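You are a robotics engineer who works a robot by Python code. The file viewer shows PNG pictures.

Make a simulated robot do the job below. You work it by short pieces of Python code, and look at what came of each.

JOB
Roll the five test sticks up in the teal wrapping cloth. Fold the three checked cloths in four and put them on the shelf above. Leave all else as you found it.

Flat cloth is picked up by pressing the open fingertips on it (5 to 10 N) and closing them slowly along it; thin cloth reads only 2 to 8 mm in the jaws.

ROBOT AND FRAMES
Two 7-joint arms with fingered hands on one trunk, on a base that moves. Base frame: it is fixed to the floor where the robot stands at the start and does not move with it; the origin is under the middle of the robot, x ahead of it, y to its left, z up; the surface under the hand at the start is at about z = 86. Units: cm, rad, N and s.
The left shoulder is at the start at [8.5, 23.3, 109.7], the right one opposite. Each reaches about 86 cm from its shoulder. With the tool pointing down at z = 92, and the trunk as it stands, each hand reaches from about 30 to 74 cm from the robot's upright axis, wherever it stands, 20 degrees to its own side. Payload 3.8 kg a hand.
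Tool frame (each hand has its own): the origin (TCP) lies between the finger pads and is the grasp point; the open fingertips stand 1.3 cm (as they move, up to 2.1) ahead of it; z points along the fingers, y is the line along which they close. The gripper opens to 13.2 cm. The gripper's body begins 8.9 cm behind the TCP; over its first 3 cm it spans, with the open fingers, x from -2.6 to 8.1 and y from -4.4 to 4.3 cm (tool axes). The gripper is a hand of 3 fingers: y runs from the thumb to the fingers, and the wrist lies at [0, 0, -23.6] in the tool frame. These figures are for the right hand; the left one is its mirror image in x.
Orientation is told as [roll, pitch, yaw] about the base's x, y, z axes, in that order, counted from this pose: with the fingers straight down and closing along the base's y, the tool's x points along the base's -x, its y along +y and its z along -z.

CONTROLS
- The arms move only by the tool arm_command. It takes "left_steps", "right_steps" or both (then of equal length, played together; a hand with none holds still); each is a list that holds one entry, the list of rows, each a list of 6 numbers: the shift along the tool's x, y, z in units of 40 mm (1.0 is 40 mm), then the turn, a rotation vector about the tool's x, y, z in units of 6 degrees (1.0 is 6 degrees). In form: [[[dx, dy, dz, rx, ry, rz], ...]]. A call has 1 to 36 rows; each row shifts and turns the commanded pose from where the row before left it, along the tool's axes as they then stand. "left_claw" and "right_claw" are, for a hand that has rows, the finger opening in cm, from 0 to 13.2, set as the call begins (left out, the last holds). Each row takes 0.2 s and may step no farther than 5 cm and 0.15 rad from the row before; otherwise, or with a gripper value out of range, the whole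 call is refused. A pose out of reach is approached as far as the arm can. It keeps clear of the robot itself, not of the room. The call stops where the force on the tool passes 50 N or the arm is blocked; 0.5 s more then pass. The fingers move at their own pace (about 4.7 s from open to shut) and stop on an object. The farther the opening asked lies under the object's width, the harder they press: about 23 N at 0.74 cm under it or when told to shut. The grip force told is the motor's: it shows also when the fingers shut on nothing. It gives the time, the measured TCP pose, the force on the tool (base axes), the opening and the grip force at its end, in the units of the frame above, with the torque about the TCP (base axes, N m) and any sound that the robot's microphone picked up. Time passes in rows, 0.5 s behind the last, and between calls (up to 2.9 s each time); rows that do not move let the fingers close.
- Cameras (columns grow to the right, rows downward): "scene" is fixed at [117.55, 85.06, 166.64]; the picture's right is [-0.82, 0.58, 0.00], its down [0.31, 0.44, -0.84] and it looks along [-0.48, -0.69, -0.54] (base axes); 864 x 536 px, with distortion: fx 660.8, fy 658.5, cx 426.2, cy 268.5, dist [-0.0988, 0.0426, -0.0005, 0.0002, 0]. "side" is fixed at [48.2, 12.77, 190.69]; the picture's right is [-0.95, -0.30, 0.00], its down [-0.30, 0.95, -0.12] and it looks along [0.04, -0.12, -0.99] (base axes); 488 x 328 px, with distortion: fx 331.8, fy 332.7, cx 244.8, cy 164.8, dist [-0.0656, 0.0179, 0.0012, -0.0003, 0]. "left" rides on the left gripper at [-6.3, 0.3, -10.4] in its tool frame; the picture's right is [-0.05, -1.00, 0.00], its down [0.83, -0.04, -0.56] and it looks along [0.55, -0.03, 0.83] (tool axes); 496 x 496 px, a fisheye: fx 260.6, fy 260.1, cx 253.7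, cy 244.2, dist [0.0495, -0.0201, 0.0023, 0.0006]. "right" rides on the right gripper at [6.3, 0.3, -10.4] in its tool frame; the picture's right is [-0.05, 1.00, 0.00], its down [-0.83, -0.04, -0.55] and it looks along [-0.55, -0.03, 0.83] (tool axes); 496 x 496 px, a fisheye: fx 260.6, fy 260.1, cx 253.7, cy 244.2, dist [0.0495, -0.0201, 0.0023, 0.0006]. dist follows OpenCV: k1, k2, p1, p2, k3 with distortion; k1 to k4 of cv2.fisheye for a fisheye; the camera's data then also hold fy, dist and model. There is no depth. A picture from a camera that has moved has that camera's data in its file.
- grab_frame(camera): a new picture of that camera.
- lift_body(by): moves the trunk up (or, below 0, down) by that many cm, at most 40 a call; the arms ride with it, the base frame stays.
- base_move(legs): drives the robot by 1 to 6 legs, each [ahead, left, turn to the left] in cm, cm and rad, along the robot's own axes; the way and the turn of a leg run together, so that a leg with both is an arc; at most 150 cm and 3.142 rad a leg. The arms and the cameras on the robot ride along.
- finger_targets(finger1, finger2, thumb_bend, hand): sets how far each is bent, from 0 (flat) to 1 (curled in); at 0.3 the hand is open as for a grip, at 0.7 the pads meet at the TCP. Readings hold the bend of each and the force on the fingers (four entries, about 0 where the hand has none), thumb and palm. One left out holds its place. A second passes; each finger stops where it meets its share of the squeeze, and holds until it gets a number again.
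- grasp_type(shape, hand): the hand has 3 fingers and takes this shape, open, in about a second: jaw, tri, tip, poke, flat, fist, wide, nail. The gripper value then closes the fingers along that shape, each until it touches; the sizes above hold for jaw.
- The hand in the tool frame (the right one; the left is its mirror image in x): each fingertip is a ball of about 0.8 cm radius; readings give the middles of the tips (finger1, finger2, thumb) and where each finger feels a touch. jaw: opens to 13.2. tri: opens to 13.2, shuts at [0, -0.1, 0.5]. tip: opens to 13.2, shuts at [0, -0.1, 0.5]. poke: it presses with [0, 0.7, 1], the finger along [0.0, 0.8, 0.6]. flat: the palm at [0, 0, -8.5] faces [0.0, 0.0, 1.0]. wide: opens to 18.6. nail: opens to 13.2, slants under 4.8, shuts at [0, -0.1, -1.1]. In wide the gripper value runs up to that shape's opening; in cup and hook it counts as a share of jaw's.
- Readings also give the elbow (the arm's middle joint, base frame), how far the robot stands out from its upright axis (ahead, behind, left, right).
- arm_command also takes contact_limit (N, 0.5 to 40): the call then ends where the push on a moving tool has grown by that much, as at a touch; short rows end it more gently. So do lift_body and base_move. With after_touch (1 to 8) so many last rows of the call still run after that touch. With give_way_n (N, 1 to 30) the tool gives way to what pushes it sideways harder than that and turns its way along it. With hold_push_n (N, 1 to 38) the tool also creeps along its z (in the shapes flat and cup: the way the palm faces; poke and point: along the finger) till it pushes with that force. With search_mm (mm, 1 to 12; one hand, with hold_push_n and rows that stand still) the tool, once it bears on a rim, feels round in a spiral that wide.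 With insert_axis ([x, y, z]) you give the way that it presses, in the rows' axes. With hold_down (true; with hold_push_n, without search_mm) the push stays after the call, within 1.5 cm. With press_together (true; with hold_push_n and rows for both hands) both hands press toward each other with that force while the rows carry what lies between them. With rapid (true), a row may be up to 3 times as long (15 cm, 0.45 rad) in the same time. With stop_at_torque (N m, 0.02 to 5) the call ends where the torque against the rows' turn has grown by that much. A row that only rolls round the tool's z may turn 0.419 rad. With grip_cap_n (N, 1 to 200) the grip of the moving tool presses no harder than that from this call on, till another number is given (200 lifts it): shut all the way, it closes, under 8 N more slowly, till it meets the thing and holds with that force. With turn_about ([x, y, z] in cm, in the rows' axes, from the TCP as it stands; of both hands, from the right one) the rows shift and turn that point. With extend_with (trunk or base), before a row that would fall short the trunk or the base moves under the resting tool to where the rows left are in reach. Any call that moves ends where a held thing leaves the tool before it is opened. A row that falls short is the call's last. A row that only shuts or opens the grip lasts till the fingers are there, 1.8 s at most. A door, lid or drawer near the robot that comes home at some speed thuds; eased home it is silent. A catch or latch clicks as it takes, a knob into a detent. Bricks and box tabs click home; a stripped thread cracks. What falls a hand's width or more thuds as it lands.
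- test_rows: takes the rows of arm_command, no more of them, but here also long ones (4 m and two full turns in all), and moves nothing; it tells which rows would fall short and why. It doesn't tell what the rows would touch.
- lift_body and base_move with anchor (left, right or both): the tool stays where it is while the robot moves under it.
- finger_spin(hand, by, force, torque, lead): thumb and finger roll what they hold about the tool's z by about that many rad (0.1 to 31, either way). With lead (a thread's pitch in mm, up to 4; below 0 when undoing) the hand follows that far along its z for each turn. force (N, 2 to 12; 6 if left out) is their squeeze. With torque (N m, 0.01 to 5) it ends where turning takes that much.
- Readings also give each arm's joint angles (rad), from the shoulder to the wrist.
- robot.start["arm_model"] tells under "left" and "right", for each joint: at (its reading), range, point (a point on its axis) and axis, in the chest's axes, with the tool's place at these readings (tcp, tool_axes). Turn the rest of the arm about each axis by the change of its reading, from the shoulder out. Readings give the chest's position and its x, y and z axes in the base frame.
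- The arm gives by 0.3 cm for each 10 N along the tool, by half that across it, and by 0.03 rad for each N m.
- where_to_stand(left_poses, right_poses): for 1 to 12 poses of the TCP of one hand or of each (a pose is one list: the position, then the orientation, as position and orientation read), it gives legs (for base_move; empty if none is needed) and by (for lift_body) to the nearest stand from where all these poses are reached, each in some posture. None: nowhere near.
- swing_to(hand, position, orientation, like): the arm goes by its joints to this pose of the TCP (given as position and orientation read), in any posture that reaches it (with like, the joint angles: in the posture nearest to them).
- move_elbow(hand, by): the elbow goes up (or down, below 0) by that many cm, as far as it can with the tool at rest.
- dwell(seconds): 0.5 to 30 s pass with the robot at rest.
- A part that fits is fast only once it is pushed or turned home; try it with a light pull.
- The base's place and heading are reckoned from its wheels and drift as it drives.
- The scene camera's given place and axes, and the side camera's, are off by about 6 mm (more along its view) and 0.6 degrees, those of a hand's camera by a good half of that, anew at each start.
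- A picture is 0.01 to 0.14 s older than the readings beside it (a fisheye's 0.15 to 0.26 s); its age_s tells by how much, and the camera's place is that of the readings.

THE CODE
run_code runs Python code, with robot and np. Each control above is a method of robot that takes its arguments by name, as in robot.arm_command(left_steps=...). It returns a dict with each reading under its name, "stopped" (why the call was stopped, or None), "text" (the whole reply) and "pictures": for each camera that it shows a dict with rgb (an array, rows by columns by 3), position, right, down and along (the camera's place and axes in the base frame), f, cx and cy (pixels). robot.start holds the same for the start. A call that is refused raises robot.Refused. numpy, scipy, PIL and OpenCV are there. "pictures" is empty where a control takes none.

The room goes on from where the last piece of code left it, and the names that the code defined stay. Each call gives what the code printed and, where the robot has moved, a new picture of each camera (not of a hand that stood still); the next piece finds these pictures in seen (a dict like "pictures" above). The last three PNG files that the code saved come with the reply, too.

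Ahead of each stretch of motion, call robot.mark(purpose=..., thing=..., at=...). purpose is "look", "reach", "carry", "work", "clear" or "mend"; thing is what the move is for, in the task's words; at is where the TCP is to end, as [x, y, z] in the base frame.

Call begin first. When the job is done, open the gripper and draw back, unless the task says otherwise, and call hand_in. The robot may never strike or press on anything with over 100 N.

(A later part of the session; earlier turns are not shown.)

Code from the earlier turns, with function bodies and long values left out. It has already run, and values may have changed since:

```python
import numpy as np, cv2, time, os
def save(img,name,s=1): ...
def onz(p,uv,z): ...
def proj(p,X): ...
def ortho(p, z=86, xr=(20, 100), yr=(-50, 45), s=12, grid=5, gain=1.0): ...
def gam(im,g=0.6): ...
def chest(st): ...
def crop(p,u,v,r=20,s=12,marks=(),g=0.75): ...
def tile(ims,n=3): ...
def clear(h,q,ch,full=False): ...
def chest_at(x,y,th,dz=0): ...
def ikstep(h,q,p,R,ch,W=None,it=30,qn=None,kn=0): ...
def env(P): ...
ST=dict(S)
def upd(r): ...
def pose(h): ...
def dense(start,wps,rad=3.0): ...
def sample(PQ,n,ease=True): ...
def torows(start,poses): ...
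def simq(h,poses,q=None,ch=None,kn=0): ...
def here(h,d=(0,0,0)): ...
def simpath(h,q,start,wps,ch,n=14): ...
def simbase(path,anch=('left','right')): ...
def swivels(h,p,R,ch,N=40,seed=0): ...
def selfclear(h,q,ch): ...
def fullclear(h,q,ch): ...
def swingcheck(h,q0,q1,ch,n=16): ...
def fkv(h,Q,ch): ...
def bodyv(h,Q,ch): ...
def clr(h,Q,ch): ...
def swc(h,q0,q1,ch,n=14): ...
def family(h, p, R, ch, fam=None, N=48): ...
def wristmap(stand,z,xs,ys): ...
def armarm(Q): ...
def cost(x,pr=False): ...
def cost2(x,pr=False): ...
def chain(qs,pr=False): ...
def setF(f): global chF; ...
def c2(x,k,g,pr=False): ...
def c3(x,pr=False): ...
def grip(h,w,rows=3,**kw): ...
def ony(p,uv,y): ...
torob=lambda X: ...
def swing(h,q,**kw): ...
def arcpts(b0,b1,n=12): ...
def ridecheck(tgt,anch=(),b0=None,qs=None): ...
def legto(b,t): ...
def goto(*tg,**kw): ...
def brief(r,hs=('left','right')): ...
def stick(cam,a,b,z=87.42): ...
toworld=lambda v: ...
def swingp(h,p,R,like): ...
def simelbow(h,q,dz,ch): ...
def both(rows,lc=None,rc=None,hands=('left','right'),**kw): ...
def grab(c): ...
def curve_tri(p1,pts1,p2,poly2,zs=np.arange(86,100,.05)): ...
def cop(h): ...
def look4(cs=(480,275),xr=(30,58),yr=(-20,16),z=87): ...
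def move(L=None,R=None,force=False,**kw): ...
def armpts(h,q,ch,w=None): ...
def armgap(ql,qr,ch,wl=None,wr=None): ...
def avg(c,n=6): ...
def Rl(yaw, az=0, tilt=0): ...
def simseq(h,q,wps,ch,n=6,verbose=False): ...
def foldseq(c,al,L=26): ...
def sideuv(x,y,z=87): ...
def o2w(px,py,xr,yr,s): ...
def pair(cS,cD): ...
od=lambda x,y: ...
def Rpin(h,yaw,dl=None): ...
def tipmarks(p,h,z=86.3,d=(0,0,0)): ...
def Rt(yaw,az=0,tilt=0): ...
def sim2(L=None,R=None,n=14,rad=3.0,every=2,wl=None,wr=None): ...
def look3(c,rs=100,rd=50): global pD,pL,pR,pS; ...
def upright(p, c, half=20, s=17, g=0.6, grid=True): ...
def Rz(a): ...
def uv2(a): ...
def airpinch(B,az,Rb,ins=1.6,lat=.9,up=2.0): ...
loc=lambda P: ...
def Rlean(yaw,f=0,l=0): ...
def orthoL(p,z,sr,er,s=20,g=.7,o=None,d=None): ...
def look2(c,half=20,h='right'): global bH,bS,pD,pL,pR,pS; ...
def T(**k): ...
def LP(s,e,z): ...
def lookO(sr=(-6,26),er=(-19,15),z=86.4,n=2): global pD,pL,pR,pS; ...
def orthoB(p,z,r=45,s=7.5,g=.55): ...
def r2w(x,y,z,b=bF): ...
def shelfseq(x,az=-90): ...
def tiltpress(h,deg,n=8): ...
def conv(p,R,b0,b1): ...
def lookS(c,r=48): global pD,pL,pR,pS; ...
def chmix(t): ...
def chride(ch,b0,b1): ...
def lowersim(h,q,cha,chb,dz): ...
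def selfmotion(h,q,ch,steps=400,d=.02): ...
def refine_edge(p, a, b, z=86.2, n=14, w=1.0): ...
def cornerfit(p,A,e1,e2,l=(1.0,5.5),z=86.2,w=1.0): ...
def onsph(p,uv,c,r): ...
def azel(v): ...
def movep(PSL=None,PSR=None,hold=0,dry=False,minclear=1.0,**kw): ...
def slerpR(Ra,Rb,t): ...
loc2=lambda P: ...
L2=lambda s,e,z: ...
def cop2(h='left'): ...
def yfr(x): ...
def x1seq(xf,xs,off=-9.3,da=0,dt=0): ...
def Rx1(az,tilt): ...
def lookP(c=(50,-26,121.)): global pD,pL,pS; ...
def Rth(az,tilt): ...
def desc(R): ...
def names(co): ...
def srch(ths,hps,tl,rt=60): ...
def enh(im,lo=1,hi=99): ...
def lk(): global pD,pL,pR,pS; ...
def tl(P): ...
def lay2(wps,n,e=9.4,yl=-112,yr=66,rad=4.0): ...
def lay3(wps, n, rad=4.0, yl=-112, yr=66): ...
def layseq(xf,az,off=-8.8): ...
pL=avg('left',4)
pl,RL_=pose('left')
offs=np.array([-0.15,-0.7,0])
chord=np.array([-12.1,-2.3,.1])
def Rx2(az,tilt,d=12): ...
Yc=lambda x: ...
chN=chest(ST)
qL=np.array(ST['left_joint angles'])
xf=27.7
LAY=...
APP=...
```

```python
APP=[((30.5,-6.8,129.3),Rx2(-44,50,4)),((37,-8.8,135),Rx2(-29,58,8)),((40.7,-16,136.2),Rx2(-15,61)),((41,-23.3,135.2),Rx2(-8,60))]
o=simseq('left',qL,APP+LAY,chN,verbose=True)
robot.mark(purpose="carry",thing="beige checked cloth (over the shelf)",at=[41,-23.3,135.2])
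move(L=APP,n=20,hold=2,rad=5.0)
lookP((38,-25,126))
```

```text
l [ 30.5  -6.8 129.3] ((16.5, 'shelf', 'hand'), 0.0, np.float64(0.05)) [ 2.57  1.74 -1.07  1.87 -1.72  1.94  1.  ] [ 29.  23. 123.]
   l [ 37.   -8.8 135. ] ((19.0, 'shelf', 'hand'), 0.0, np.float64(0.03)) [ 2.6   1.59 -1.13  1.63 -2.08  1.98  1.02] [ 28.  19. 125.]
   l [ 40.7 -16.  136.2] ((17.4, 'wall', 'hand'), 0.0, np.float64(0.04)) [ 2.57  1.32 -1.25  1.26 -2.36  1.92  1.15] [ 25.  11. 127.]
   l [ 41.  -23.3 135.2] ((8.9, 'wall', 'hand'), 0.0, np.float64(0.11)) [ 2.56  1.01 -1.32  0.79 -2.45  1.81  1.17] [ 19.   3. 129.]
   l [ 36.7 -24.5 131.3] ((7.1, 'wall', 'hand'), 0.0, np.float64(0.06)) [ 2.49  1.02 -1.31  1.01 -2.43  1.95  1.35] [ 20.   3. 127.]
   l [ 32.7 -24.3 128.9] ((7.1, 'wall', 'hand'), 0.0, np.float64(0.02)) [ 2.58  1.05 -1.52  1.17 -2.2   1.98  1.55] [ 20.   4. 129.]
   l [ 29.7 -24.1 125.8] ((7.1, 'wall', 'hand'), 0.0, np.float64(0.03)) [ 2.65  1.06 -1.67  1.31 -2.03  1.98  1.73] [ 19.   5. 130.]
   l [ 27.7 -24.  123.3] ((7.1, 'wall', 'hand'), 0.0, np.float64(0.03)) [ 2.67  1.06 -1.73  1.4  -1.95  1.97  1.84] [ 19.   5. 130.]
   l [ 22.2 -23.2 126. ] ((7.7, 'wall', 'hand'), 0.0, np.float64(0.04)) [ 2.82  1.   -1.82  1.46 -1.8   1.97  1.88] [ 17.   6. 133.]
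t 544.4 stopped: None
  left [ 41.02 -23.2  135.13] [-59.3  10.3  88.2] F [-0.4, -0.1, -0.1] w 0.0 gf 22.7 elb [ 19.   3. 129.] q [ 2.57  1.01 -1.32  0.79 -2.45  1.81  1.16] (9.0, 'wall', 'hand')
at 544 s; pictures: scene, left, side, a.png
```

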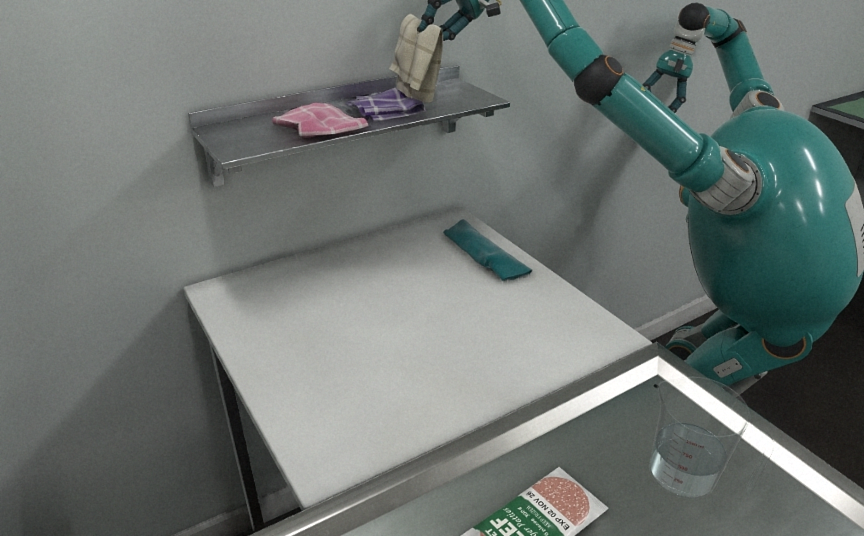

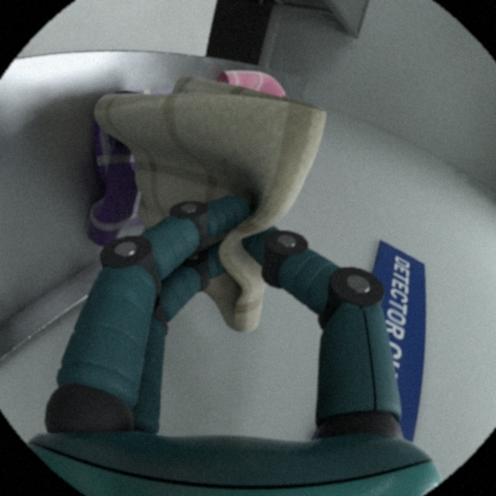

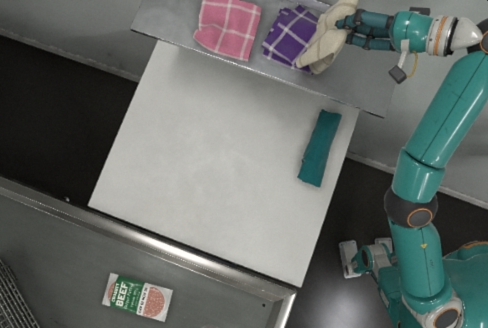

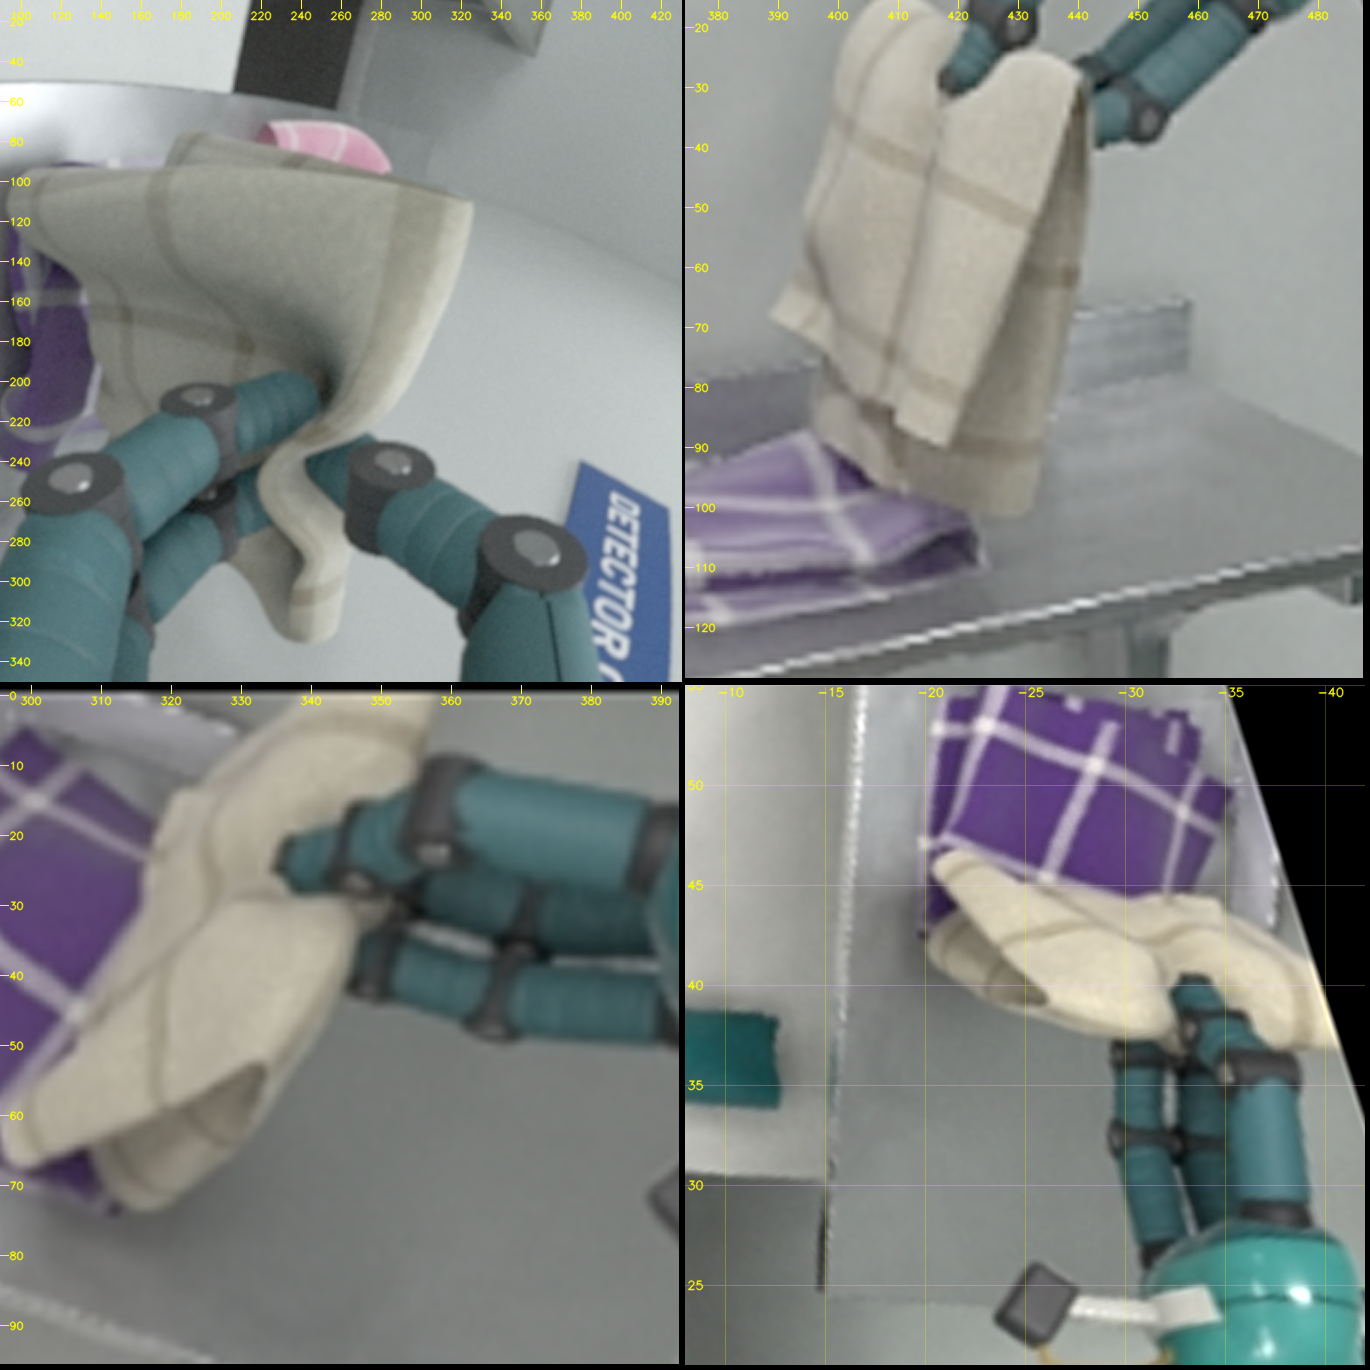

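```python
pL=avg('left',4); pD=avg('side',4); pS=avg('scene',5); pl,RL_=pose('left')
for nm,k in[('front crease end',dict(S=(440,28),D=(333.5,53))),('lower front corner',dict(S=(430,101),D=(316,73))),('top front corner',dict(S=(418,90),D=(298,66))),('top back corner',dict(S=(388,68),D=(321,14))),('purple crease front',dict(S=(424,108),D=(312,74)))]:
    P,e=T(**k); d=P-offs-pl; print(nm,P.round(1),e,'rel',d.round(1),'tool',(RL_.T@d).round(1),proj(pL,(P-offs)[None])[0].round(0))
print(T(S=(430,101),L=(92,108)),T(S=(418,90),L=(180,77)),T(S=(440,28),L=(326,111)),T(S=(412,14),L=(242,330)))
for z in(121,122,123,124): print(z,onz(pS,(396,88),z).round(1),onz(pS,(410,98),z).round(1))
save(tile([crop(pS,415,62,r=55,s=8,g=.6),crop(pD,325,44,r=44,s=10,g=1)],2),'a.png')
```

```text
front crease end [ 41.2 -17.3 136.8] [0.21, 0.21] rel [0.3 6.6 1.7] tool [-6.2 -2.5 -1.3] [319. 106.]
lower front corner [ 41.8 -19.7 122.1] [0.06, 0.06] rel [  0.9   4.2 -13. ] tool [-6.5 10.   6.8] [101.  97.]
top front corner [ 45.9 -18.3 125.5] [0.15, 0.15] rel [ 5.1  5.6 -9.6] tool [-7.4  4.7  8.5] [179.  77.]
top back corner [ 44.6 -30.7 126.6] [0.12, 0.12] rel [ 3.7 -6.8 -8.6] tool [5.1 6.3 8.3] [169. 233.]
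purple crease front [ 42.7 -20.1 120.6] [0.33, 0.33] rel [  1.8   3.8 -14.5] tool [-6.4 10.8  8.4] [101.  98.]
(array([ 41.52, -19.83, 121.89]), [0.22, 0.22]) (array([ 46.15, -17.62, 125.65]), [0.08, 0.08]) (array([ 41.86, -16.79, 137.04]), [0.03, 0.03]) (array([ 40.05, -28.72, 137.12]), [0.21, 0.21])
121 [ 41.1 -33.5 121. ] [ 42.3 -26.2 121. ]
122 [ 42.7 -30.8 122. ] [ 44.  -23.7 122. ]
123 [ 44.4 -28.2 123. ] [ 45.6 -21.2 123. ]
124 [ 46.1 -25.5 124. ] [ 47.3 -18.8 124. ]
at 544 s; pictures: a.png
```

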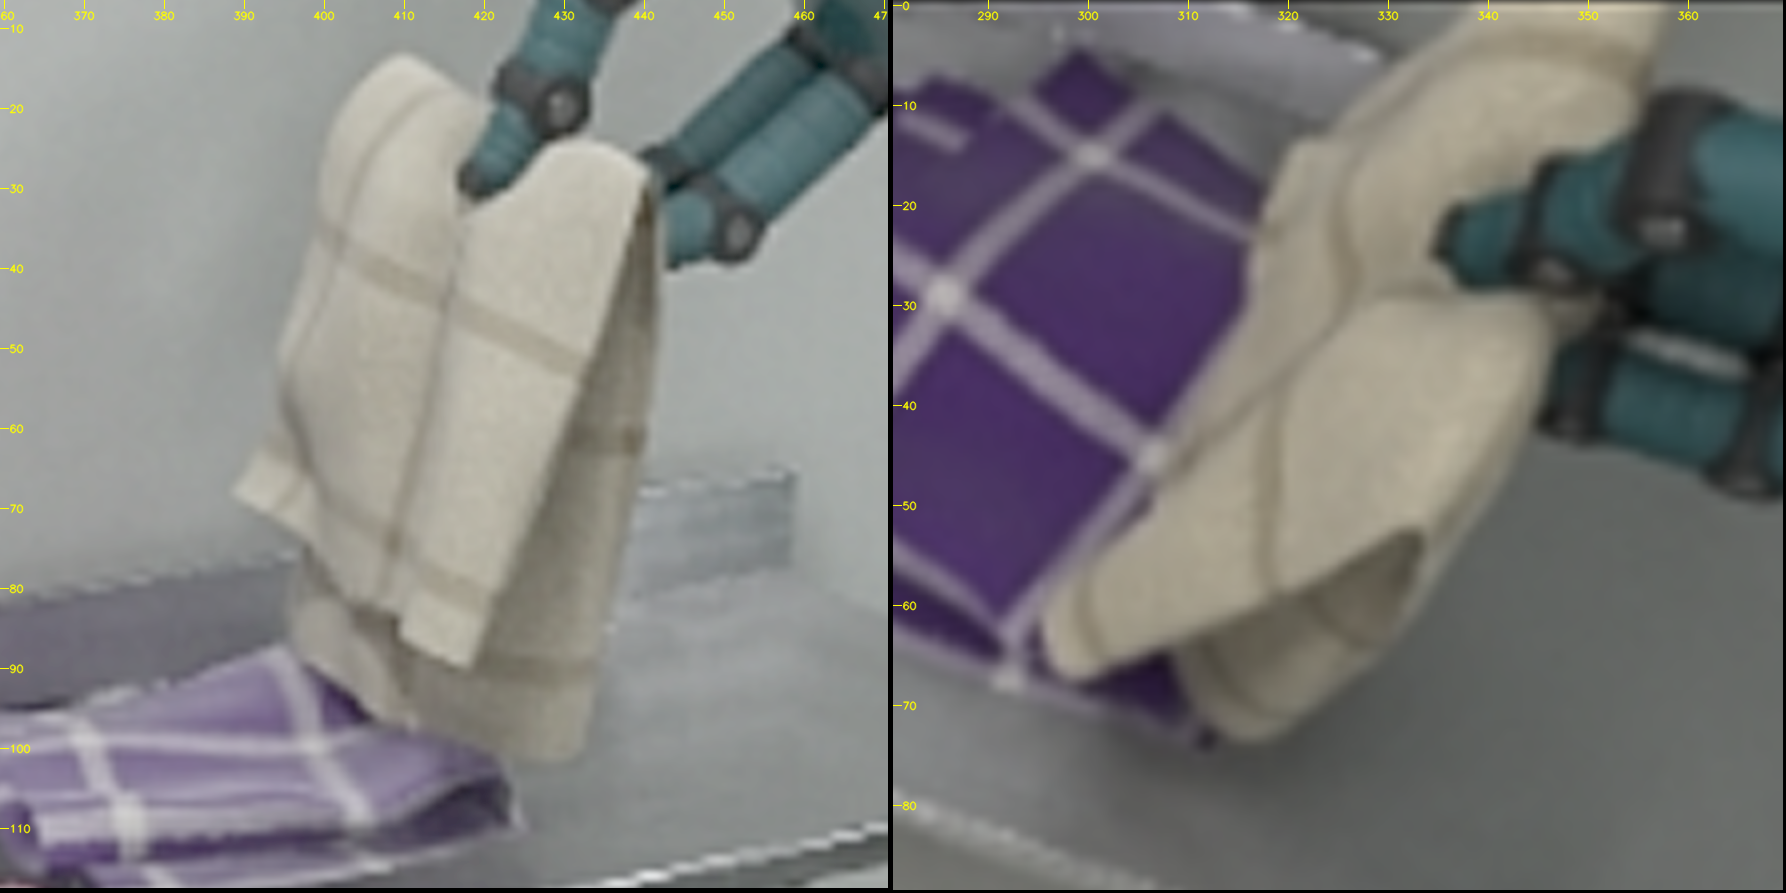

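```python
Yc=lambda x:yfr(x)-9.2+0.7
xf=27.7
LAY=[((37.8,Yc(37.8),132.6),Rx2(-7,60)),((33.8,Yc(33.8),130.7),Rx2(-6,59)),((30.8,Yc(30.8),128),Rx2(-6,58)),((28.8,Yc(28.8),125.4),Rx2(-6,57)),((xf,Yc(xf),123.4),Rx2(-6,56,14))]
PLs=sample(dense(pose('left'),LAY,2.5),18)
movep(PLs,None,dry=True)
print(robot.test_rows(left_steps=[torows(pose('left'),PLs)])['text'][:600])
```

```text
sim left (6.8, 'wall', 'hand') 0.0 margin 0.02 [ 2.65  1.05 -1.7   1.38 -1.97  1.98  1.86]
every row is in reach
left fingertips at the last pose, as now bent (base frame): [[27.8, -23.3, 122.5], [27.9, -25.7, 123.0], [28.5, -24.3, 123.8]]
at 544 s; pictures: scene, side
```

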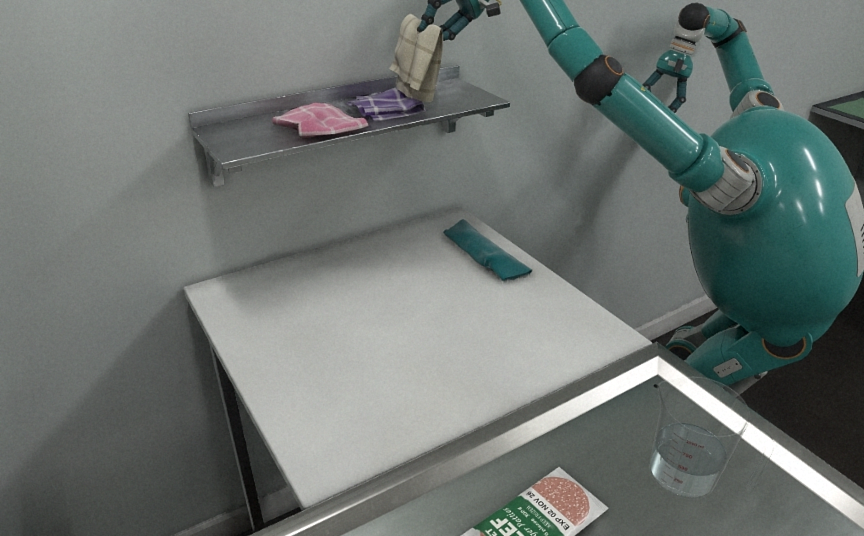

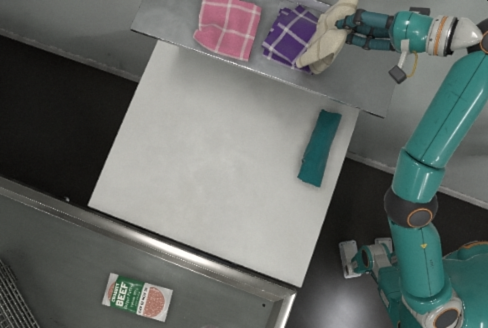

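```python
robot.mark(purpose="carry",thing="beige checked cloth (lay it on the shelf)",at=[xf,round(float(Yc(xf)),1),123.4])
PLs=sample(dense(pose('left'),LAY[:2]+[((31.8,Yc(31.8),128.9),Rx2(-6,58))],2.5),13)
movep(PLs,None,hold=1)
lookP((35,-25,124))
```

```text
sim left (6.8, 'wall', 'hand') 0.0 margin 0.03 [ 2.61  1.03 -1.56  1.17 -2.16  1.98  1.57]
t 547.4 stopped: None
  left [ 31.76 -24.55 128.92] [-57.3  10.3  90.5] F [-0.2, 0.0, -0.3] w 0.0 gf 23.2 elb [ 19.   4. 128.] q [ 2.58  1.03 -1.49  1.17 -2.21  2.    1.56] (6.7, 'wall', 'hand')
at 548 s; pictures: scene, left, side, a.png
```

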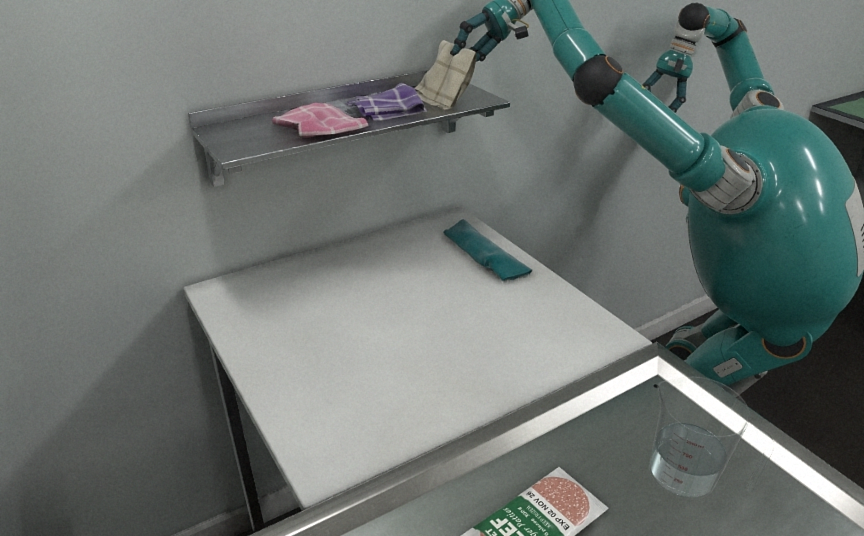

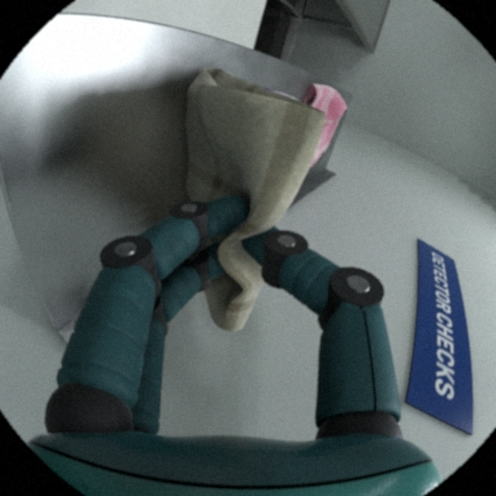

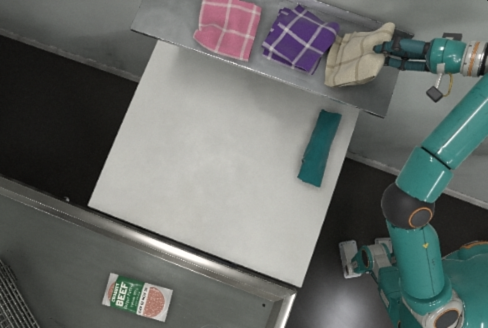

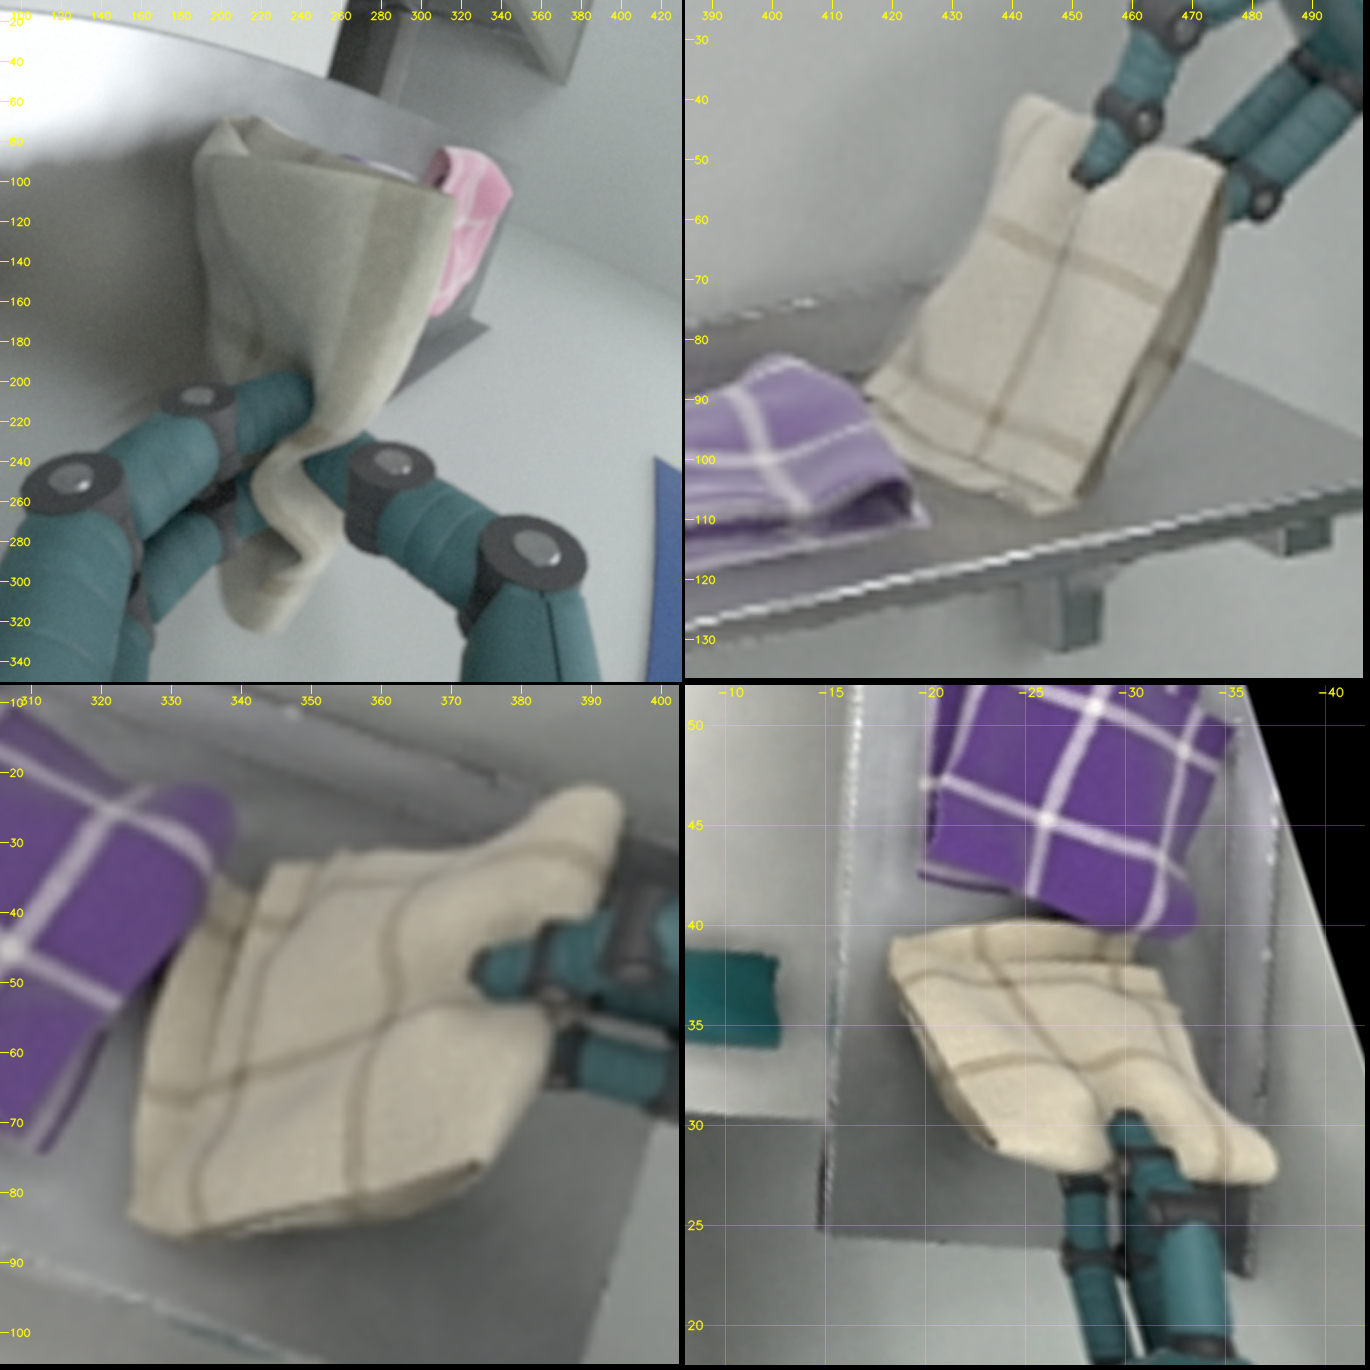

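```python
chN=chest(ST); qL=np.array(ST['left_joint angles'])
REST=[((29.3,Yc(29.3),125.9),Rx2(-6,57)),((27.9,Yc(xf),123.4),Rx2(-6,56,14)),((22.4,Yc(xf)+.8,126),Rx2(-10,56,14))]
for dz in(0,2,3,4):
    q_=simelbow('left',qL,dz,chN) if dz else qL; print(dz,q_.round(2)); simseq('left',q_,REST,chN,verbose=True)
```

```text
0 [ 2.58  1.03 -1.49  1.17 -2.21  2.    1.56]
   l [ 29.3 -24.4 125.9] ((6.8, 'wall', 'hand'), 0.0, np.float64(0.02)) [ 2.64  1.05 -1.66  1.3  -2.04  1.98  1.73] [ 19.   4. 130.]
   l [ 27.9 -24.3 123.4] ((6.8, 'wall', 'hand'), 0.0, np.float64(0.02)) [ 2.64  1.06 -1.7   1.39 -1.97  1.98  1.86] [ 19.   5. 129.]
   l [ 22.4 -23.5 126. ] ((7.4, 'wall', 'hand'), 0.0, np.float64(0.03)) [ 2.8   1.   -1.8   1.45 -1.82  1.98  1.91] [ 17.   6. 133.]
2 [ 2.68  1.03 -1.69  1.17 -2.07  1.93  1.61]
   l [ 29.3 -24.4 125.9] ((6.8, 'wall', 'hand'), 0.0, np.float64(0.03)) [ 2.65  1.05 -1.67  1.3  -2.03  1.98  1.73] [ 19.   5. 130.]
   l [ 27.9 -24.3 123.4] ((6.8, 'wall', 'hand'), 0.0, np.float64(0.03)) [ 2.65  1.06 -1.71  1.39 -1.96  1.98  1.87] [ 19.   5. 130.]
   l [ 22.4 -23.5 126. ] ((7.4, 'wall', 'hand'), 0.0, np.float64(0.03)) [ 2.81  1.   -1.81  1.45 -1.81  1.97  1.91] [ 17.   6. 133.]
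3 [ 2.74  1.02 -1.81  1.17 -1.99  1.88  1.63]
   l [ 29.3 -24.4 125.9] ((6.8, 'wall', 'hand'), 0.0, np.float64(0.08)) [ 2.72  1.04 -1.79  1.3  -1.95  1.93  1.76] [ 18.   5. 131.]
   l [ 27.9 -24.3 123.4] ((6.8, 'wall', 'hand'), 0.0, np.float64(0.06)) [ 2.69  1.05 -1.78  1.39 -1.92  1.94  1.88] [ 19.   5. 130.]
   l [ 22.4 -23.5 126. ] ((7.4, 'wall', 'hand'), 0.0, np.float64(0.03)) [ 2.8   1.   -1.79  1.45 -1.82  1.98  1.91] [ 17.   6. 133.]
4 [ 2.79  1.01 -1.92  1.16 -1.91  1.83  1.65]
   l [ 29.3 -24.4 125.9] ((6.8, 'wall', 'hand'), 0.0, np.float64(0.14)) [ 2.78  1.02 -1.91  1.3  -1.88  1.87  1.78] [ 18.   6. 132.]
   l [ 27.9 -24.3 123.4] ((6.8, 'wall', 'hand'), 0.0, np.float64(0.12)) [ 2.76  1.04 -1.9   1.38 -1.85  1.89  1.9 ] [ 18.   6. 132.]
   l [ 22.4 -23.5 126. ] ((7.4, 'wall', 'hand'), 0.0, np.float64(0.06)) [ 2.83  1.   -1.84  1.44 -1.79  1.95  1.91] [ 16.   6. 133.]
at 548 s; pictures: none, as the robot has not moved
```

```python
robot.mark(purpose="carry",thing="beige checked cloth (lay it on the shelf)",at=[27.9,-24.3,123.4])
PLs=sample(dense(pose('left'),REST[:2],2.5),9)
movep(PLs,None,hold=1)
lookP((34,-25,121))
```

```text
sim left (6.8, 'wall', 'hand') 0.0 margin 0.02 [ 2.64  1.06 -1.69  1.39 -1.98  1.99  1.86]
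t 550.1 stopped: None
  left [ 27.98 -24.27 123.4 ] [-55.3  11.6  91.6] F [0.0, 0.0, 0.2] w 0.0 gf 23.4 elb [ 20.   4. 128.] q [ 2.6   1.06 -1.62  1.39 -2.02  2.01  1.84] (6.8, 'wall', 'hand')
at 550 s; pictures: scene, left, side, a.png
```

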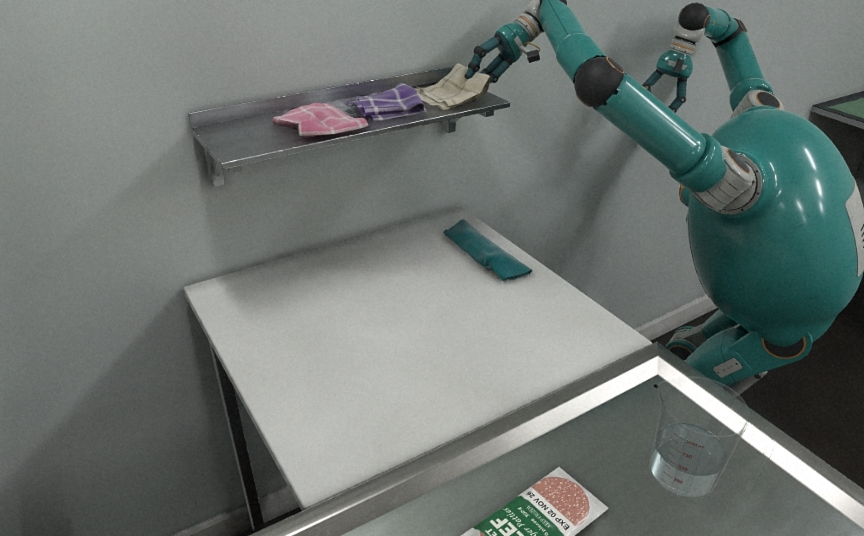

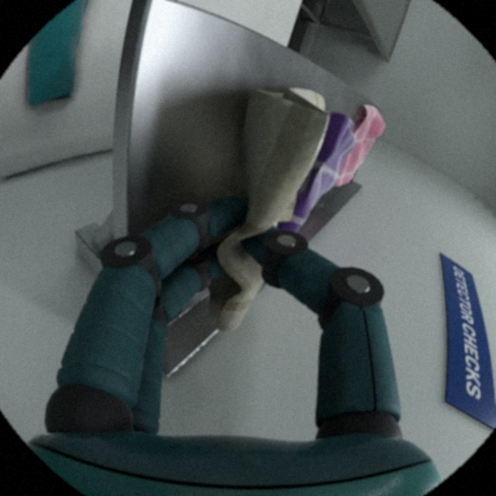

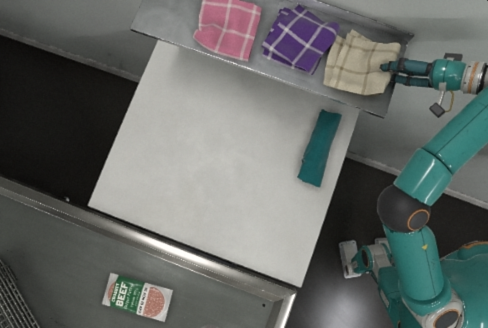

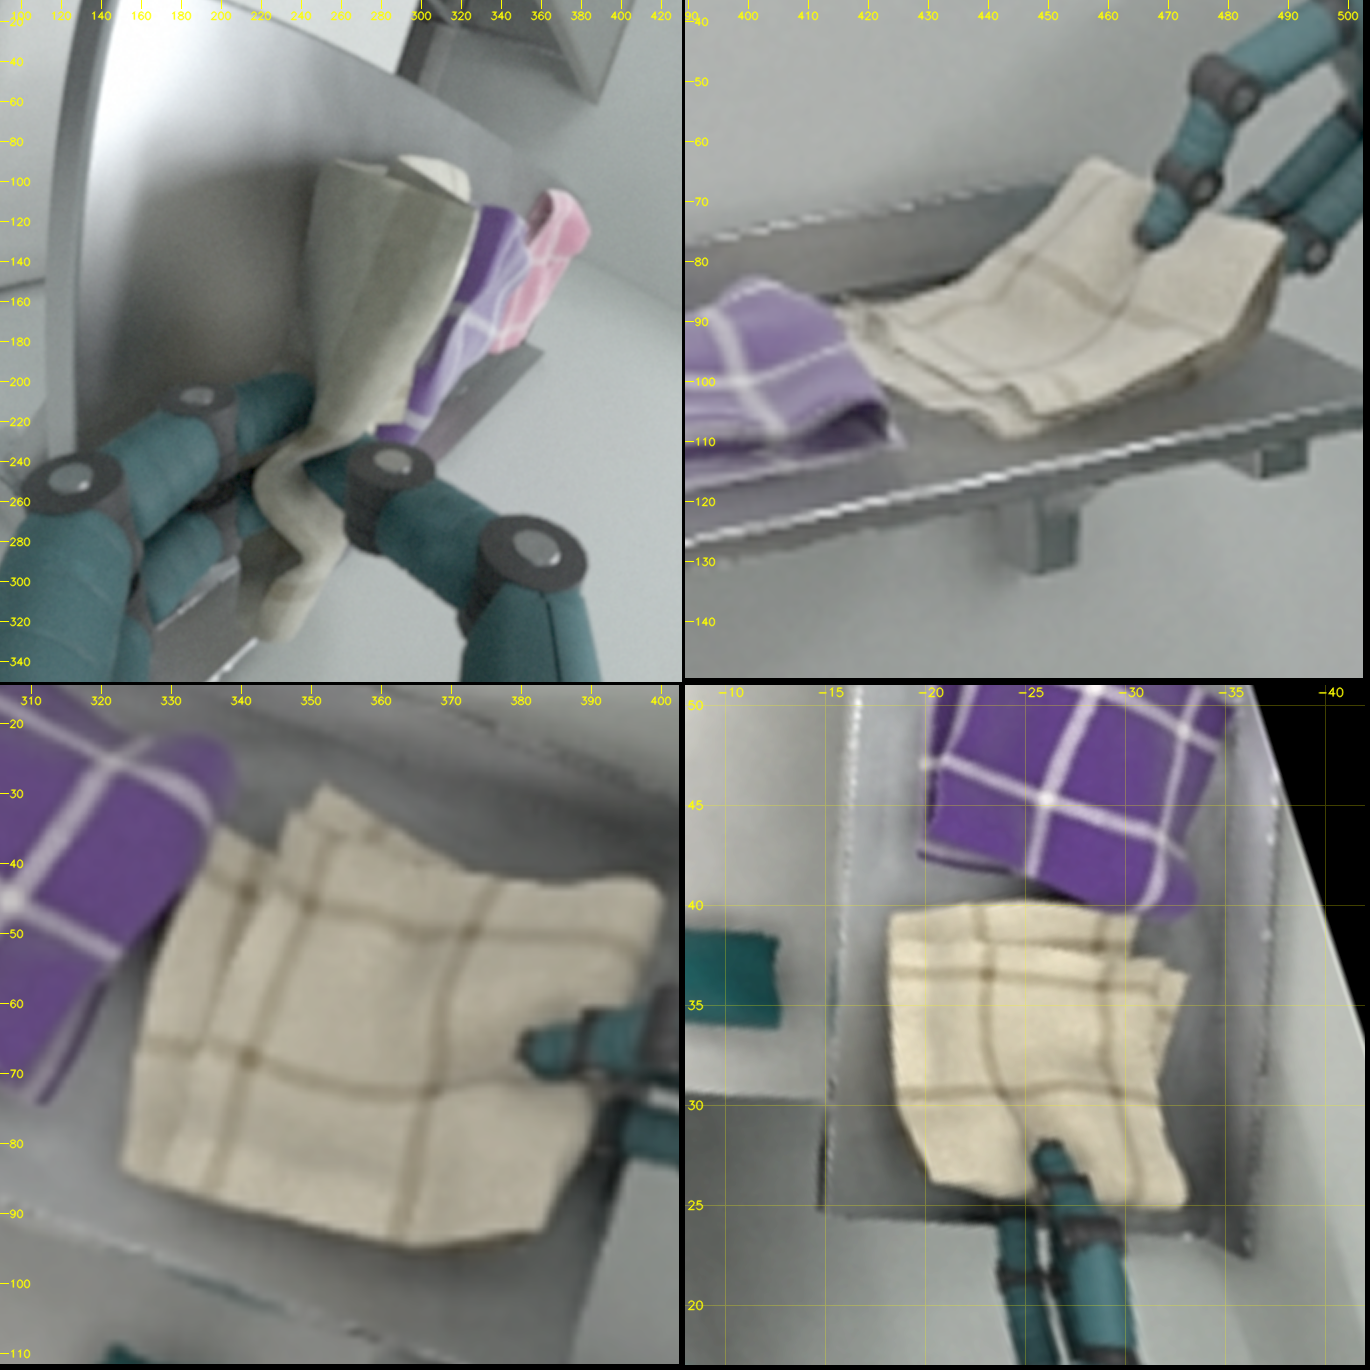

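```python
OUT=[((24,-24.0,123.7),Rx2(-10,57,14)),((20.5,-22.5,125.3),Rx2(-18,57,14))]
PLs=[pose('left')]*4+sample(dense(pose('left'),OUT,2.5),9)
movep(PLs,None,dry=True)
robot.mark(purpose="clear",thing="beige checked cloth (let go on the shelf)",at=[20.5,-22.5,125.3])
movep(PLs,None,hold=1,left_claw=2.2)
lookP((34,-25,121))
```

```text
sim left (6.9, 'wall', 'hand') 0.0 margin 0.02 [ 2.77  1.09 -1.67  1.64 -1.86  1.98  1.91]
sim left (6.9, 'wall', 'hand') 0.0 margin 0.02 [ 2.77  1.09 -1.67  1.64 -1.86  1.98  1.91]
t 553.8 stopped: None
  left [ 20.5  -22.55 125.31] [-56.5  11.6  80. ] F [-0.4, -0.4, -0.3] w 2.07 gf 0.1 elb [ 19.   7. 131.] q [ 2.73  1.09 -1.62  1.63 -1.89  2.02  1.9 ] (10.1, 'wall', 'hand')
at 554 s; pictures: scene, left, side, a.png
```

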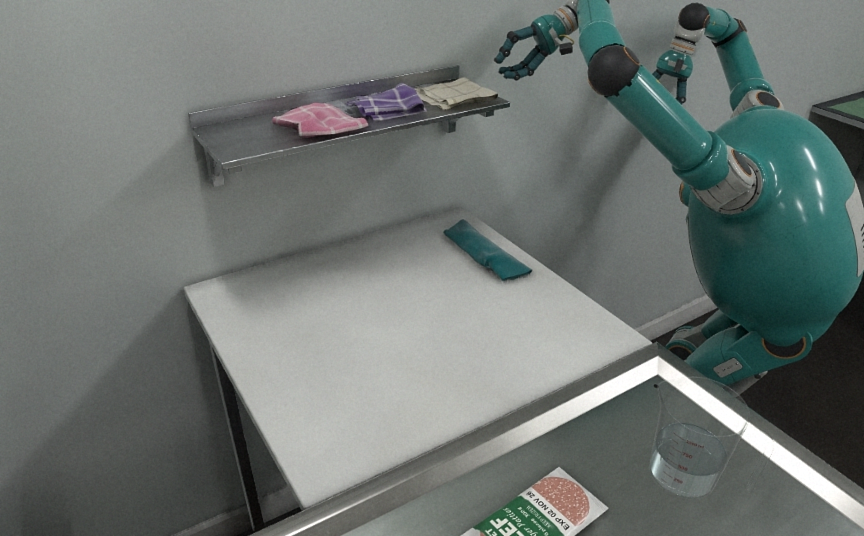

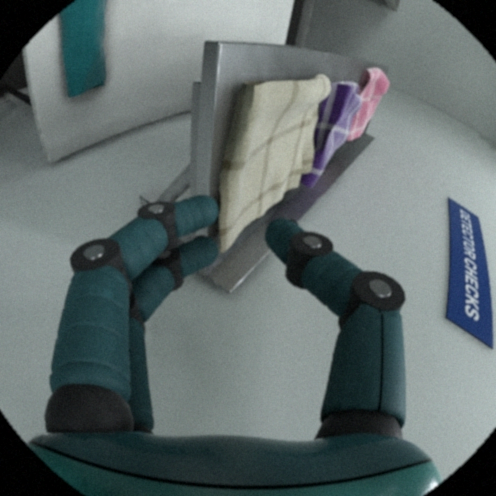

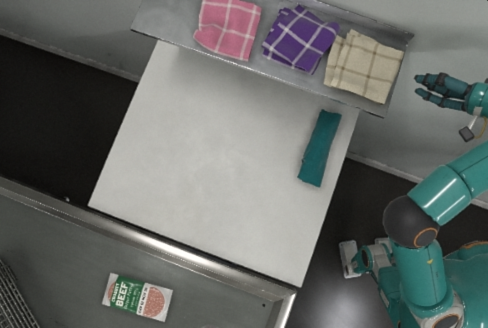

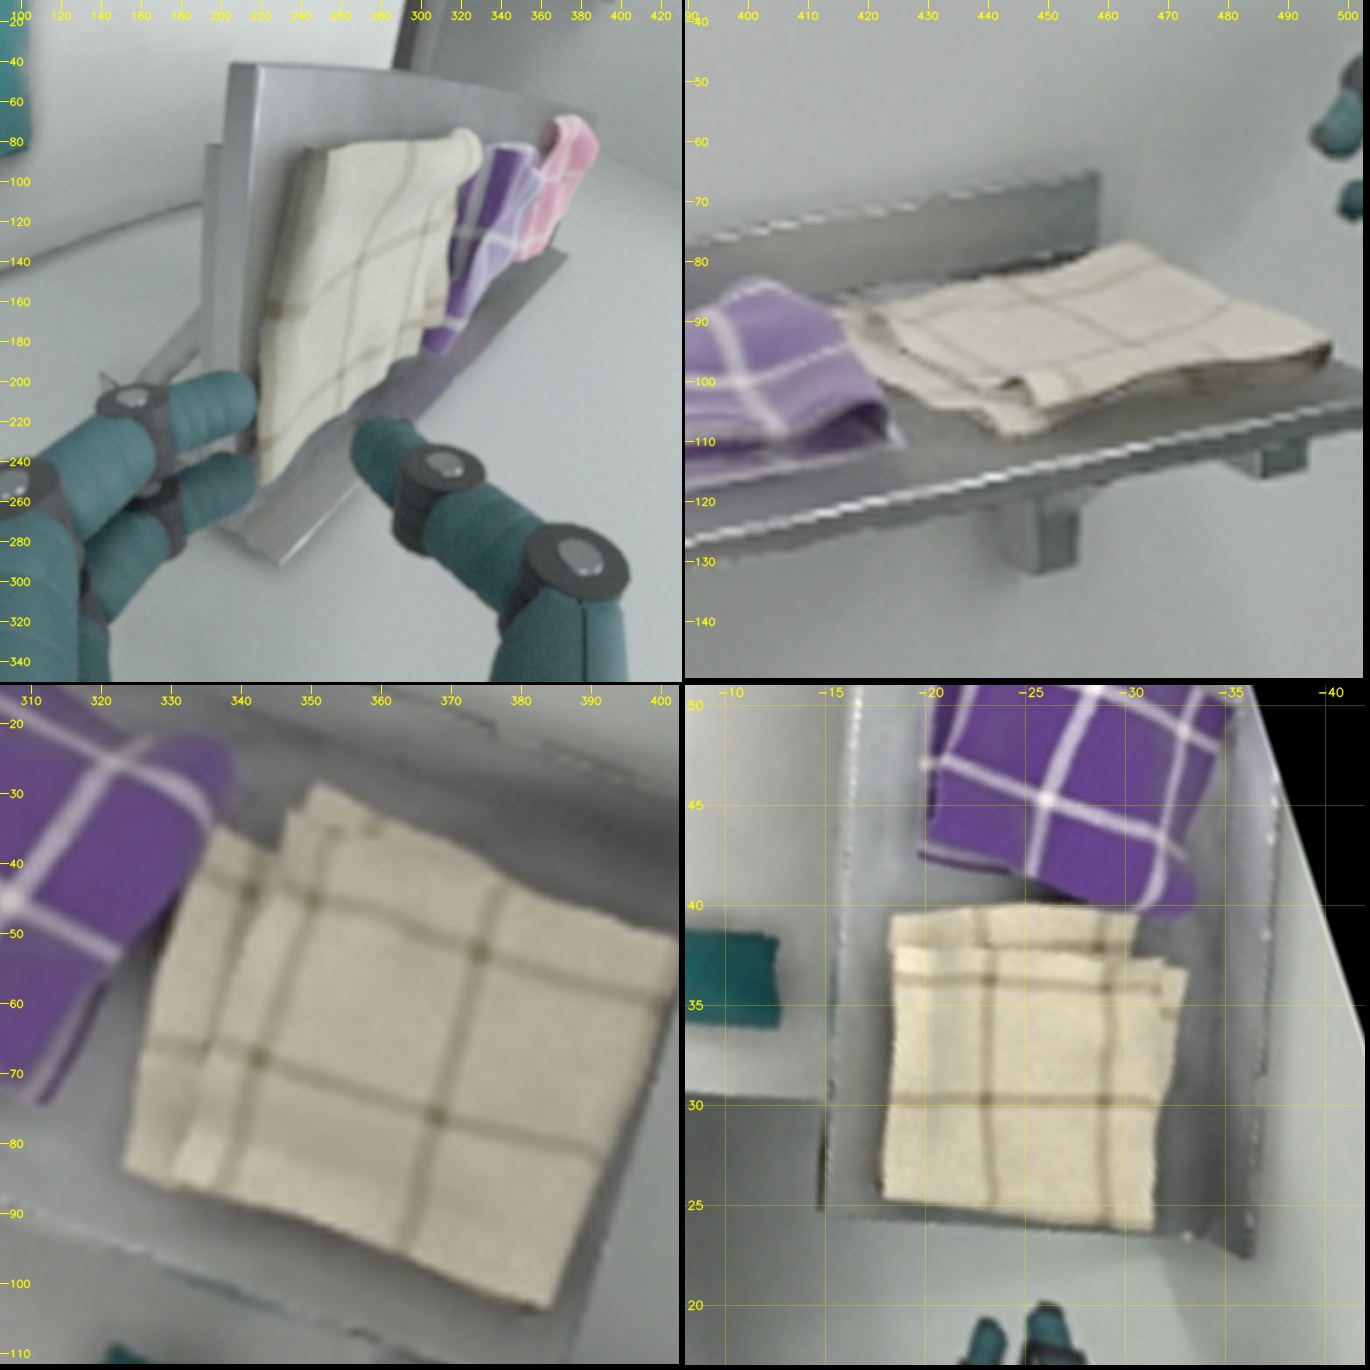

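```python
pD=avg('side',8); pS=avg('scene',8); pL=avg('left',4)
save(np.vstack([gam(cv2.resize(pD['rgb'][0:115,185:415],None,fx=8,fy=8,interpolation=cv2.INTER_CUBIC),.7),gam(cv2.resize(pS['rgb'][65:150,268:498],None,fx=8,fy=8,interpolation=cv2.INTER_CUBIC),.6)]),'a.png')
save(ortho(pD,120.9,(22,74),(-40,-12),30,gain=1.4),'b.png')
```

```text
at 554 s; pictures: a.png, b.png
```

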